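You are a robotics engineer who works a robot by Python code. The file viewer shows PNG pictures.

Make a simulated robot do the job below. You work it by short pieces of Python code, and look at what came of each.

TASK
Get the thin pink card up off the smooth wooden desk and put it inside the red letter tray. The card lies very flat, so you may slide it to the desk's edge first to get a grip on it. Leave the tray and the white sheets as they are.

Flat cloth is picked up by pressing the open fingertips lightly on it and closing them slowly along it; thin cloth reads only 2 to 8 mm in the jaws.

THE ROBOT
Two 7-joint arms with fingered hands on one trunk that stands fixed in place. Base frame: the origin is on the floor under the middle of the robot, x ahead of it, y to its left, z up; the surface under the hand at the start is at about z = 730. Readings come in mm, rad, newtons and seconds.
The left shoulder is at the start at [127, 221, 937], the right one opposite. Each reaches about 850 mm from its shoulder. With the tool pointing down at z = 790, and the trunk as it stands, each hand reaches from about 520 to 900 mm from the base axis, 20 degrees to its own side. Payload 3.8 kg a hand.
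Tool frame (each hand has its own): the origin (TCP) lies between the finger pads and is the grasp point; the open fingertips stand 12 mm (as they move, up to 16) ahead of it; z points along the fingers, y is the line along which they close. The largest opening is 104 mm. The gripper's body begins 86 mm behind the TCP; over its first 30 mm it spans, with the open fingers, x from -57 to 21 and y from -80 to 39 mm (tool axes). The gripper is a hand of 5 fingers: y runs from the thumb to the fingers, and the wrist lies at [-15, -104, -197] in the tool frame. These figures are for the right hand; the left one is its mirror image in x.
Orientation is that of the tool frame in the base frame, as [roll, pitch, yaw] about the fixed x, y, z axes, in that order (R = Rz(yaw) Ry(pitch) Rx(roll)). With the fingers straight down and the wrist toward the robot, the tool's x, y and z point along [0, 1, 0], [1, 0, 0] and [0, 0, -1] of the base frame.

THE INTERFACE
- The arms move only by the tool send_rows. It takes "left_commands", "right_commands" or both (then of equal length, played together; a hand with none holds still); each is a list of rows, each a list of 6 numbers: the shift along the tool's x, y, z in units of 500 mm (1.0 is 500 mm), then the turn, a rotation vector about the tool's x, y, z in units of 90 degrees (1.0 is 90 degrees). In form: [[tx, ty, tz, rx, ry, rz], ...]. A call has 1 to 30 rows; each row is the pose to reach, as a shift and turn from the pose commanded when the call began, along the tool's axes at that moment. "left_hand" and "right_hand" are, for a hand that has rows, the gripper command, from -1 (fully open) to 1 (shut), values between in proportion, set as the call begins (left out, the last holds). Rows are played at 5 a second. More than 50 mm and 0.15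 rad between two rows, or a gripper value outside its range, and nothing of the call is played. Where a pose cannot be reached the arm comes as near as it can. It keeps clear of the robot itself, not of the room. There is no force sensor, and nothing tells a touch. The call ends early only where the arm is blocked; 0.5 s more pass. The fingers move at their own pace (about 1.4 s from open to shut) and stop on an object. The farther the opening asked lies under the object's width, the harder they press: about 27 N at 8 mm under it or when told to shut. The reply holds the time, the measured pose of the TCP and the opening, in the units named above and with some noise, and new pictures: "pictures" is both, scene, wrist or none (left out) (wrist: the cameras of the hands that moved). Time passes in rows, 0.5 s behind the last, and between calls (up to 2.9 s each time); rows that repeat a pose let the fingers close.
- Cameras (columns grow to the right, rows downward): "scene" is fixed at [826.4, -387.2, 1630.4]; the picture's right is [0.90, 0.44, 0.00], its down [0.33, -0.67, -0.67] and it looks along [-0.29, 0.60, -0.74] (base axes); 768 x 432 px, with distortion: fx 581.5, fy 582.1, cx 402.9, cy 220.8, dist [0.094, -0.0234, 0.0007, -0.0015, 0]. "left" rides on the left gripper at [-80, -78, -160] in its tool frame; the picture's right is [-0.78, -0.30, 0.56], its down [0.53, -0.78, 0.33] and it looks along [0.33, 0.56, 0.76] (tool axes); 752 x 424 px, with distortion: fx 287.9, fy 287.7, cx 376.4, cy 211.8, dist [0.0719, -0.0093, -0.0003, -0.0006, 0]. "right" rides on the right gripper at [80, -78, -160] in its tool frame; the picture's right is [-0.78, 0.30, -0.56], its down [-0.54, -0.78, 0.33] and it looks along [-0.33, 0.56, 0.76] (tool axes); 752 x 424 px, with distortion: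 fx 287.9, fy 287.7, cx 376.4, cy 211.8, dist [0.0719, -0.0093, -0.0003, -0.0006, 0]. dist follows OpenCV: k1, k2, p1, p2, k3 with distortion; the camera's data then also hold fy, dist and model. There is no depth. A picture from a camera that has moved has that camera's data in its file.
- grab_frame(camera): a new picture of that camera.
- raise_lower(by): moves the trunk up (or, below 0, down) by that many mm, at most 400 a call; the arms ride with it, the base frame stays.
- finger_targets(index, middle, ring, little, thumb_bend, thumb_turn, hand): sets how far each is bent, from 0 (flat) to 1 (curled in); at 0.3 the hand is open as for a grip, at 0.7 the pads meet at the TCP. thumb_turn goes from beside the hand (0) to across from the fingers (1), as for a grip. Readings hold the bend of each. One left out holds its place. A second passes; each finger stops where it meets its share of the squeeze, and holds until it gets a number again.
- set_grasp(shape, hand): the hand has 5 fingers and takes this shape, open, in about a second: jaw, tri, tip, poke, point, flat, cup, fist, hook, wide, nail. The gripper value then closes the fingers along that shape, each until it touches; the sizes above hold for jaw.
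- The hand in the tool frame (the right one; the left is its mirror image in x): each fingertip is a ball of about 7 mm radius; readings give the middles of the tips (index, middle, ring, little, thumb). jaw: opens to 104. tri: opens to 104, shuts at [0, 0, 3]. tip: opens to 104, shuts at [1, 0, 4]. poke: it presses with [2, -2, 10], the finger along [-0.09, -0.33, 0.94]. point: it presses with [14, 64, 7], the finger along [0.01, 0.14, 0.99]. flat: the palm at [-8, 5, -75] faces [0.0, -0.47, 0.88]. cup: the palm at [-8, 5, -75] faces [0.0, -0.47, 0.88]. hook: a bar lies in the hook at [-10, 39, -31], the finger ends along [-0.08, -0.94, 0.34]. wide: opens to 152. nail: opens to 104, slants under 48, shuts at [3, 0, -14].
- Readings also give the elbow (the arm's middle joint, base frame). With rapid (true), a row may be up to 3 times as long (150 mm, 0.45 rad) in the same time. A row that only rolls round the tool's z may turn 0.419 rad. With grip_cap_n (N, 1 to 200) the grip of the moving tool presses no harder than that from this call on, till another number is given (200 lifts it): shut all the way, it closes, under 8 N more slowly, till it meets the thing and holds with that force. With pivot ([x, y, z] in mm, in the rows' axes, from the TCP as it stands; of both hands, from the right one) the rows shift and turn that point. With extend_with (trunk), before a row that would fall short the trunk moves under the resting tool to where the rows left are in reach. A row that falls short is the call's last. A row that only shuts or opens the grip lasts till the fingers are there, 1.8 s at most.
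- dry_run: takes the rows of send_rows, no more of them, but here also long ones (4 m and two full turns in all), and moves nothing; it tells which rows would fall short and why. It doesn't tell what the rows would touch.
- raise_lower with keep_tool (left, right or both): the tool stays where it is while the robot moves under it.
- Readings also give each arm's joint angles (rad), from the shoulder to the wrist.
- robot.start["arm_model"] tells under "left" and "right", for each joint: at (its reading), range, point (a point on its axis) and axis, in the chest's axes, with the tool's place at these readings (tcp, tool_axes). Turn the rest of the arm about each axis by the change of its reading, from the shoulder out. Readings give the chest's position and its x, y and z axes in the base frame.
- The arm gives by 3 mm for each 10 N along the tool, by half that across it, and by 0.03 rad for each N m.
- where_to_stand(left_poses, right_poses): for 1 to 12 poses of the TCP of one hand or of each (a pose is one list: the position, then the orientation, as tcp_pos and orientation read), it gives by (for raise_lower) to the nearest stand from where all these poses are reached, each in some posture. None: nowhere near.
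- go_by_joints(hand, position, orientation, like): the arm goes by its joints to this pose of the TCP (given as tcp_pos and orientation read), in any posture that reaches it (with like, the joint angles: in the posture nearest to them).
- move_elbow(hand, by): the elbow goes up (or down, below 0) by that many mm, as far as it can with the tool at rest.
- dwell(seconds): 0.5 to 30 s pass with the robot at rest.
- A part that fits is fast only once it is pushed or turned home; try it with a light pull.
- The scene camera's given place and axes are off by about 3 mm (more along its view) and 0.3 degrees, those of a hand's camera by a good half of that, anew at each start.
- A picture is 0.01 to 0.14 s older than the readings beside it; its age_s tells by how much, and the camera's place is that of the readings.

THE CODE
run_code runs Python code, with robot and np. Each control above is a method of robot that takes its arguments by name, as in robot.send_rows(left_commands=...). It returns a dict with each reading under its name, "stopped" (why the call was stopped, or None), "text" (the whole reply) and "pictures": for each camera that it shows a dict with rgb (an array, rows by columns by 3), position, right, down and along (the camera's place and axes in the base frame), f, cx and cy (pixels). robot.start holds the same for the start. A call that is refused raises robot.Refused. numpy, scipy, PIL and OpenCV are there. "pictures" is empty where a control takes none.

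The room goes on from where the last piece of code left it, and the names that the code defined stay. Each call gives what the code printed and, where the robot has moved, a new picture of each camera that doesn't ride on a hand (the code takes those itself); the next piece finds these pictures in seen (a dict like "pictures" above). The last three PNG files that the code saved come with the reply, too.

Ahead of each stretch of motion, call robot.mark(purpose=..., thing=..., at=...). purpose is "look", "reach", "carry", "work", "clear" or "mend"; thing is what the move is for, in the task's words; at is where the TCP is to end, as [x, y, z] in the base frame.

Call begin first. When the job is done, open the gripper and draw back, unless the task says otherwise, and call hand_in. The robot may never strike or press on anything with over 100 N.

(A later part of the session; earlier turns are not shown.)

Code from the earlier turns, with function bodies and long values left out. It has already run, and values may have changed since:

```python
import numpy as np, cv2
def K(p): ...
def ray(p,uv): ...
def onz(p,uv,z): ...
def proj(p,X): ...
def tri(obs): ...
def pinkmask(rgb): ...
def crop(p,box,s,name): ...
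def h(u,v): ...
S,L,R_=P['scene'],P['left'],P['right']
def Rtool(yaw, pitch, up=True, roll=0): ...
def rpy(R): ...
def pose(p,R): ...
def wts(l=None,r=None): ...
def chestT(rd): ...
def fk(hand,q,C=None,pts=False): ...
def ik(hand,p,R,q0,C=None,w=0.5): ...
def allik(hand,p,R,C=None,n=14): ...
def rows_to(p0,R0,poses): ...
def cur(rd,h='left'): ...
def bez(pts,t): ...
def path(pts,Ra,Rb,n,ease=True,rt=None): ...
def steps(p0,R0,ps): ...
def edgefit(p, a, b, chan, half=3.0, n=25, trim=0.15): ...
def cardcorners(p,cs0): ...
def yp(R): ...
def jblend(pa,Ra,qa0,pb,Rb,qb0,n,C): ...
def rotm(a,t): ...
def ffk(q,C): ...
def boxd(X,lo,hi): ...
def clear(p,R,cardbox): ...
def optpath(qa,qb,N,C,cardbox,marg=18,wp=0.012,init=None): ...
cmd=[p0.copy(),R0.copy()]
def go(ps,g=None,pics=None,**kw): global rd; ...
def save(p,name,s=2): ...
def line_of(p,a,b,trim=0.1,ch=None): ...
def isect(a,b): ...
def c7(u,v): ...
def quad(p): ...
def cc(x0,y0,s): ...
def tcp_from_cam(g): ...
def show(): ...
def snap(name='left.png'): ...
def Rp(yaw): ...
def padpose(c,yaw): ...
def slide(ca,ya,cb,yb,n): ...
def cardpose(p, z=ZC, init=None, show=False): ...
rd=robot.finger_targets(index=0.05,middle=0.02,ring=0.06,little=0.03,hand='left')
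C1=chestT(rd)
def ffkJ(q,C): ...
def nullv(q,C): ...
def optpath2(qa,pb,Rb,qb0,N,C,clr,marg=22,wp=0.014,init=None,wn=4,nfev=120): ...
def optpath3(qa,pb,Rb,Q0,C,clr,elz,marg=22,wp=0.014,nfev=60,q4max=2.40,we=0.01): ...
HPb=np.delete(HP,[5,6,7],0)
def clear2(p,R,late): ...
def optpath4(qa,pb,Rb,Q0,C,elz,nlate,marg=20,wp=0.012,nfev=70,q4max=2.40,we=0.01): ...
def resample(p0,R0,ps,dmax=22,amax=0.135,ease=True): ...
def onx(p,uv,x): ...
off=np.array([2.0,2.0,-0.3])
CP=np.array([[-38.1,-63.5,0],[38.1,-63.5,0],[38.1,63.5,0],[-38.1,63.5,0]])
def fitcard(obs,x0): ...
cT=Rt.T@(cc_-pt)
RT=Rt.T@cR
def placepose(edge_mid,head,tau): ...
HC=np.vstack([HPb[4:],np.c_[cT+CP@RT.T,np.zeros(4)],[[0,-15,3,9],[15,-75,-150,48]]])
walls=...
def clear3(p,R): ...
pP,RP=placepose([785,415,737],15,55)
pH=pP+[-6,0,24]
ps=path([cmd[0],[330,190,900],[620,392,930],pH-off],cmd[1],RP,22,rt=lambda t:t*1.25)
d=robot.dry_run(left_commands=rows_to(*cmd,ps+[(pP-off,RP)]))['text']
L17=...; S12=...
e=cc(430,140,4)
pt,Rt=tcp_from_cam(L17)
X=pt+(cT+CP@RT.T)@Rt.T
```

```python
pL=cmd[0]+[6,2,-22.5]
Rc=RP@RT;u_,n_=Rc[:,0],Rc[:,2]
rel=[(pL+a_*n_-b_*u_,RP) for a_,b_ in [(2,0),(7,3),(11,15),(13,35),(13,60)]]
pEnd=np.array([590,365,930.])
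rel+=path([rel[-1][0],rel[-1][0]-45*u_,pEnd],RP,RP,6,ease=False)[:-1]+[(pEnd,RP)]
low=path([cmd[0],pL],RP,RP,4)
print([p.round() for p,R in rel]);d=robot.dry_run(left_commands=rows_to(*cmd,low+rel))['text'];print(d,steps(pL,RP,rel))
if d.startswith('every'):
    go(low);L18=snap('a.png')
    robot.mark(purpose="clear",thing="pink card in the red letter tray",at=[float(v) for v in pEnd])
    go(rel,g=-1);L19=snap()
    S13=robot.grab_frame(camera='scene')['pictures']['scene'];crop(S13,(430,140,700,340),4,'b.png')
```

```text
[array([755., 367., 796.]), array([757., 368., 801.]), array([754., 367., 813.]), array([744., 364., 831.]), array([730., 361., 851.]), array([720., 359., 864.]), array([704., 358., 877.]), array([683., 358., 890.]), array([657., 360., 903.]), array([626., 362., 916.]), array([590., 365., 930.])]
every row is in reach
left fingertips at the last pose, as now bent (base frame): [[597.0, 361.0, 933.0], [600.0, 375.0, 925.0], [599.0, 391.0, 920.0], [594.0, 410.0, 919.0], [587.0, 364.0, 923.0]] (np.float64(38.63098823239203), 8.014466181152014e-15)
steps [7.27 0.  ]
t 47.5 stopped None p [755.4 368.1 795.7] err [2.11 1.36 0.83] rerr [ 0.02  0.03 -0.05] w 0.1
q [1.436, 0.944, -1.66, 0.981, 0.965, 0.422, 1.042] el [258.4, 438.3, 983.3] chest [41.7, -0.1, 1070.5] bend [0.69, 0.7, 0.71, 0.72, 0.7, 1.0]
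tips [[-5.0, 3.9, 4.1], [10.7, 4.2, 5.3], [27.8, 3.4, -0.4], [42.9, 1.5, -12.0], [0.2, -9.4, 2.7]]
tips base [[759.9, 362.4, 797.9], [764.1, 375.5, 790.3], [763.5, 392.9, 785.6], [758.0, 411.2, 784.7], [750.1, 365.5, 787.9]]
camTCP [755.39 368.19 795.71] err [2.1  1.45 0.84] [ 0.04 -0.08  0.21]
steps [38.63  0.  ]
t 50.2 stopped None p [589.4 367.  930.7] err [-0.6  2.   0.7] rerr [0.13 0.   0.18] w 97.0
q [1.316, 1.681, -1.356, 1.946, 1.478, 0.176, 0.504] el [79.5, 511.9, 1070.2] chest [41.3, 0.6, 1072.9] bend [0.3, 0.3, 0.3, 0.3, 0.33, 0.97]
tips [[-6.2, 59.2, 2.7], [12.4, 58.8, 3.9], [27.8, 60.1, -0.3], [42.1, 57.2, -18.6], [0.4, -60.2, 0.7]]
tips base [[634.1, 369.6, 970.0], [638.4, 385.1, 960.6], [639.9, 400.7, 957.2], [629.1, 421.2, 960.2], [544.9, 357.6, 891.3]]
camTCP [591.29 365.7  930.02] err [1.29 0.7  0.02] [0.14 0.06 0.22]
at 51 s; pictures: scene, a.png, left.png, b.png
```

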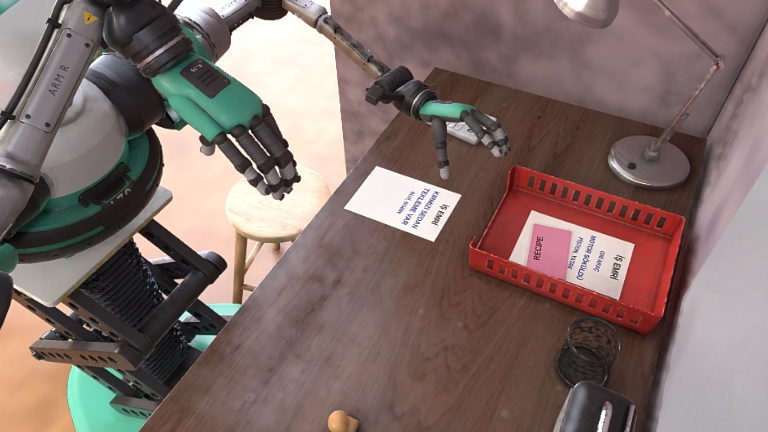

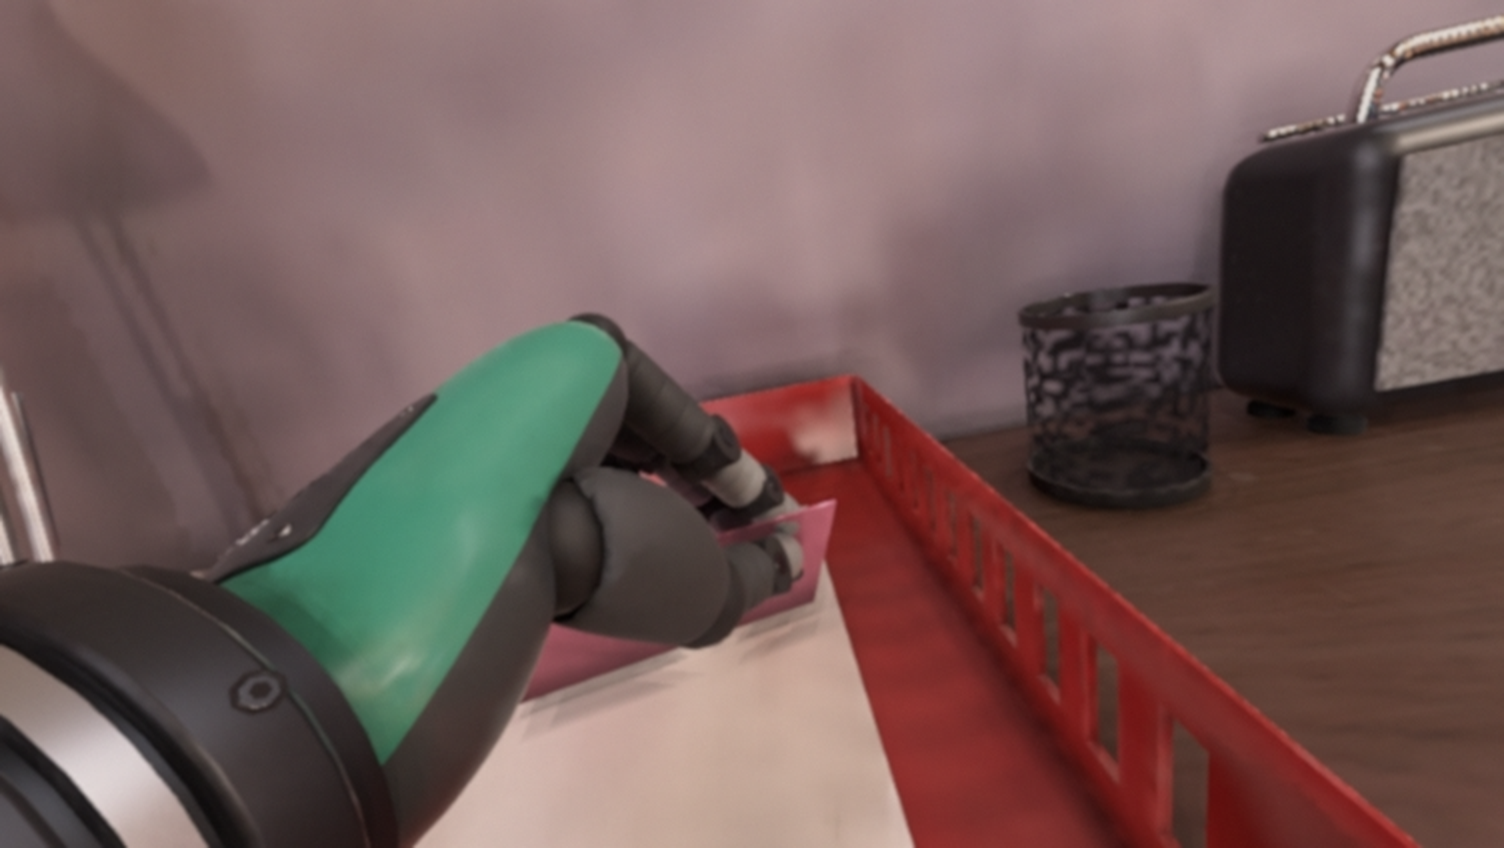

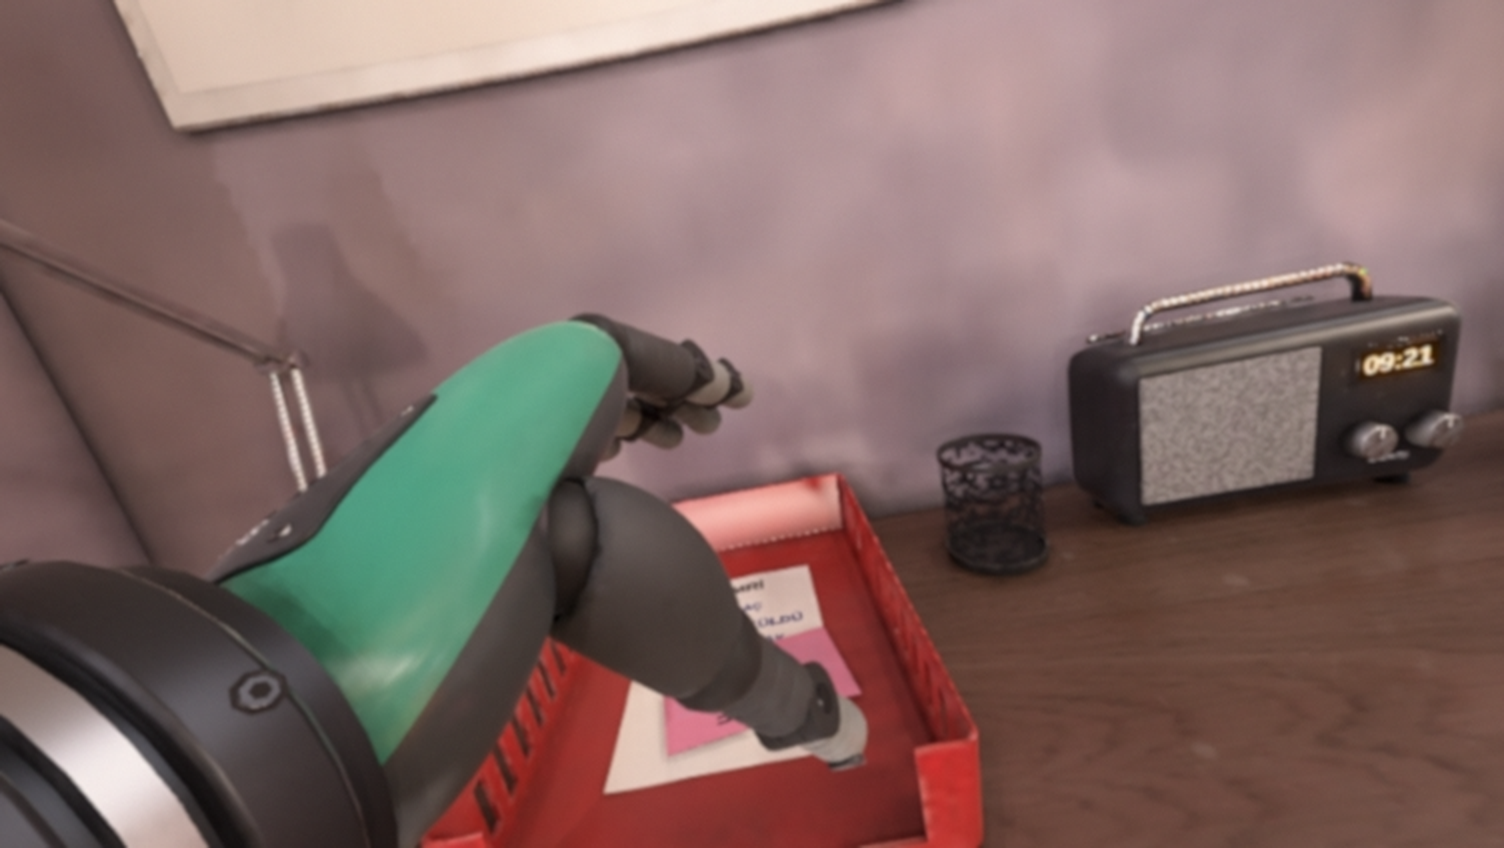

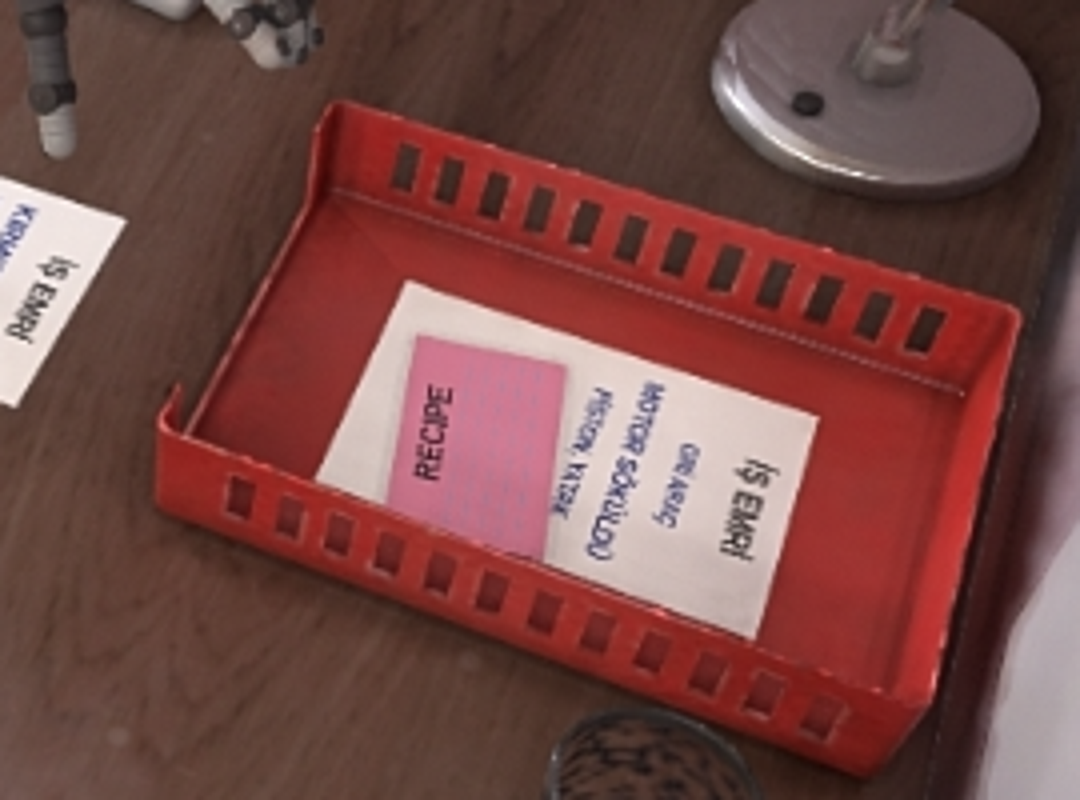

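```python
e=cc(430,140,4)
print('near left',tri([(L19,h(667,757)),(S13,e(416,335))]))
print('sheet near left',tri([(L19,h(604,794)),(S13,e(408,281))]))
print('card right corners',onz(L19,h(862,694),737),onz(L19,h(823,628),737),'far left',onz(S13,e(567,365),737))
for nm,box in dict(tray_front=(465,235,500,285),tray_back=(640,205,690,260),tray_sheet=(590,232,640,300),desk_sheet=(372,170,465,245),stamp=(322,405,365,432),cup=(550,315,625,385)).items():
    f=lambda p:cv2.cvtColor(p['rgb'],cv2.COLOR_RGB2GRAY)[box[1]:box[3],box[0]:box[2]].astype(np.float32)
    A,B=f(S),f(S13);print(nm,np.round(cv2.phaseCorrelate(A,B,cv2.createHanningWindow(A.shape[::-1],cv2.CV_32F))[0],2))
R4=robot.grab_frame(camera='right')['pictures']['right'];crop(R4,(0,0,280,170),4,'a.png');crop(L19,(280,260,460,410),6,'b.png')
```

```text
near left (array([715.63, 456.66, 732.55]), [array([1.4, 1.3]), array([ 0.7, -0.9])])
sheet near left (array([699.85, 493.1 , 731.  ]), [array([1.4, 1.3]), array([ 0.6, -0.8])])
card right corners [734.35 330.64 737.  ] [808.61 344.92 737.  ] far left [789.78 463.24 737.  ]
tray_front [-0.08  0.1 ]
tray_back [-0.06 -0.04]
tray_sheet [0.75 0.1 ]
desk_sheet [0.   0.51]
stamp [0.43 0.51]
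cup [ 0.52 -0.03]
at 53 s; pictures: a.png, b.png
```

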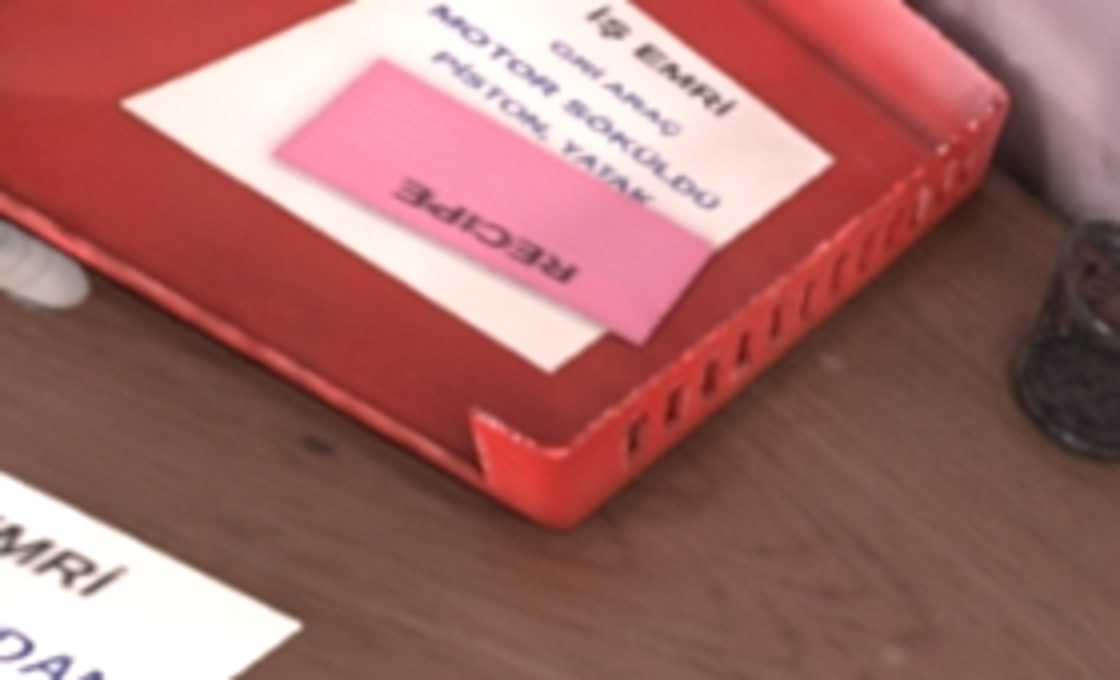

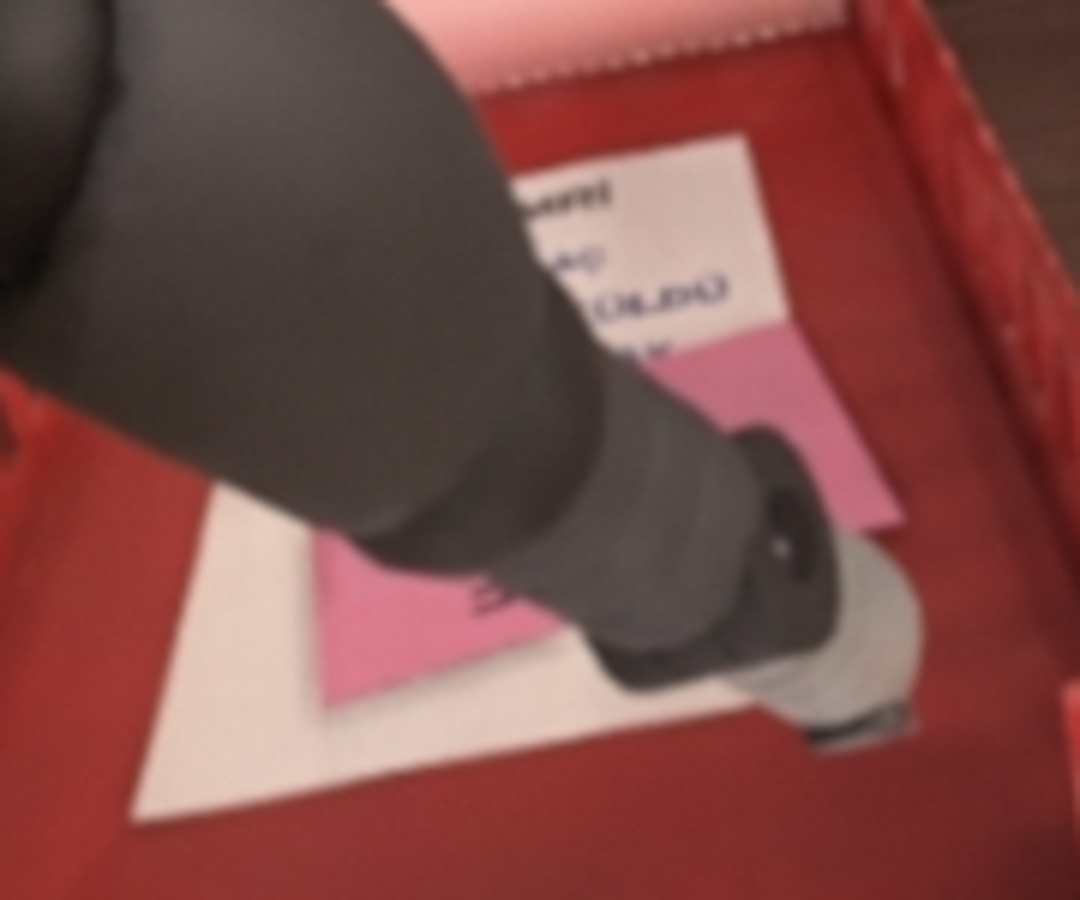

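Request:
hand_in()

```text
Handed in.
```

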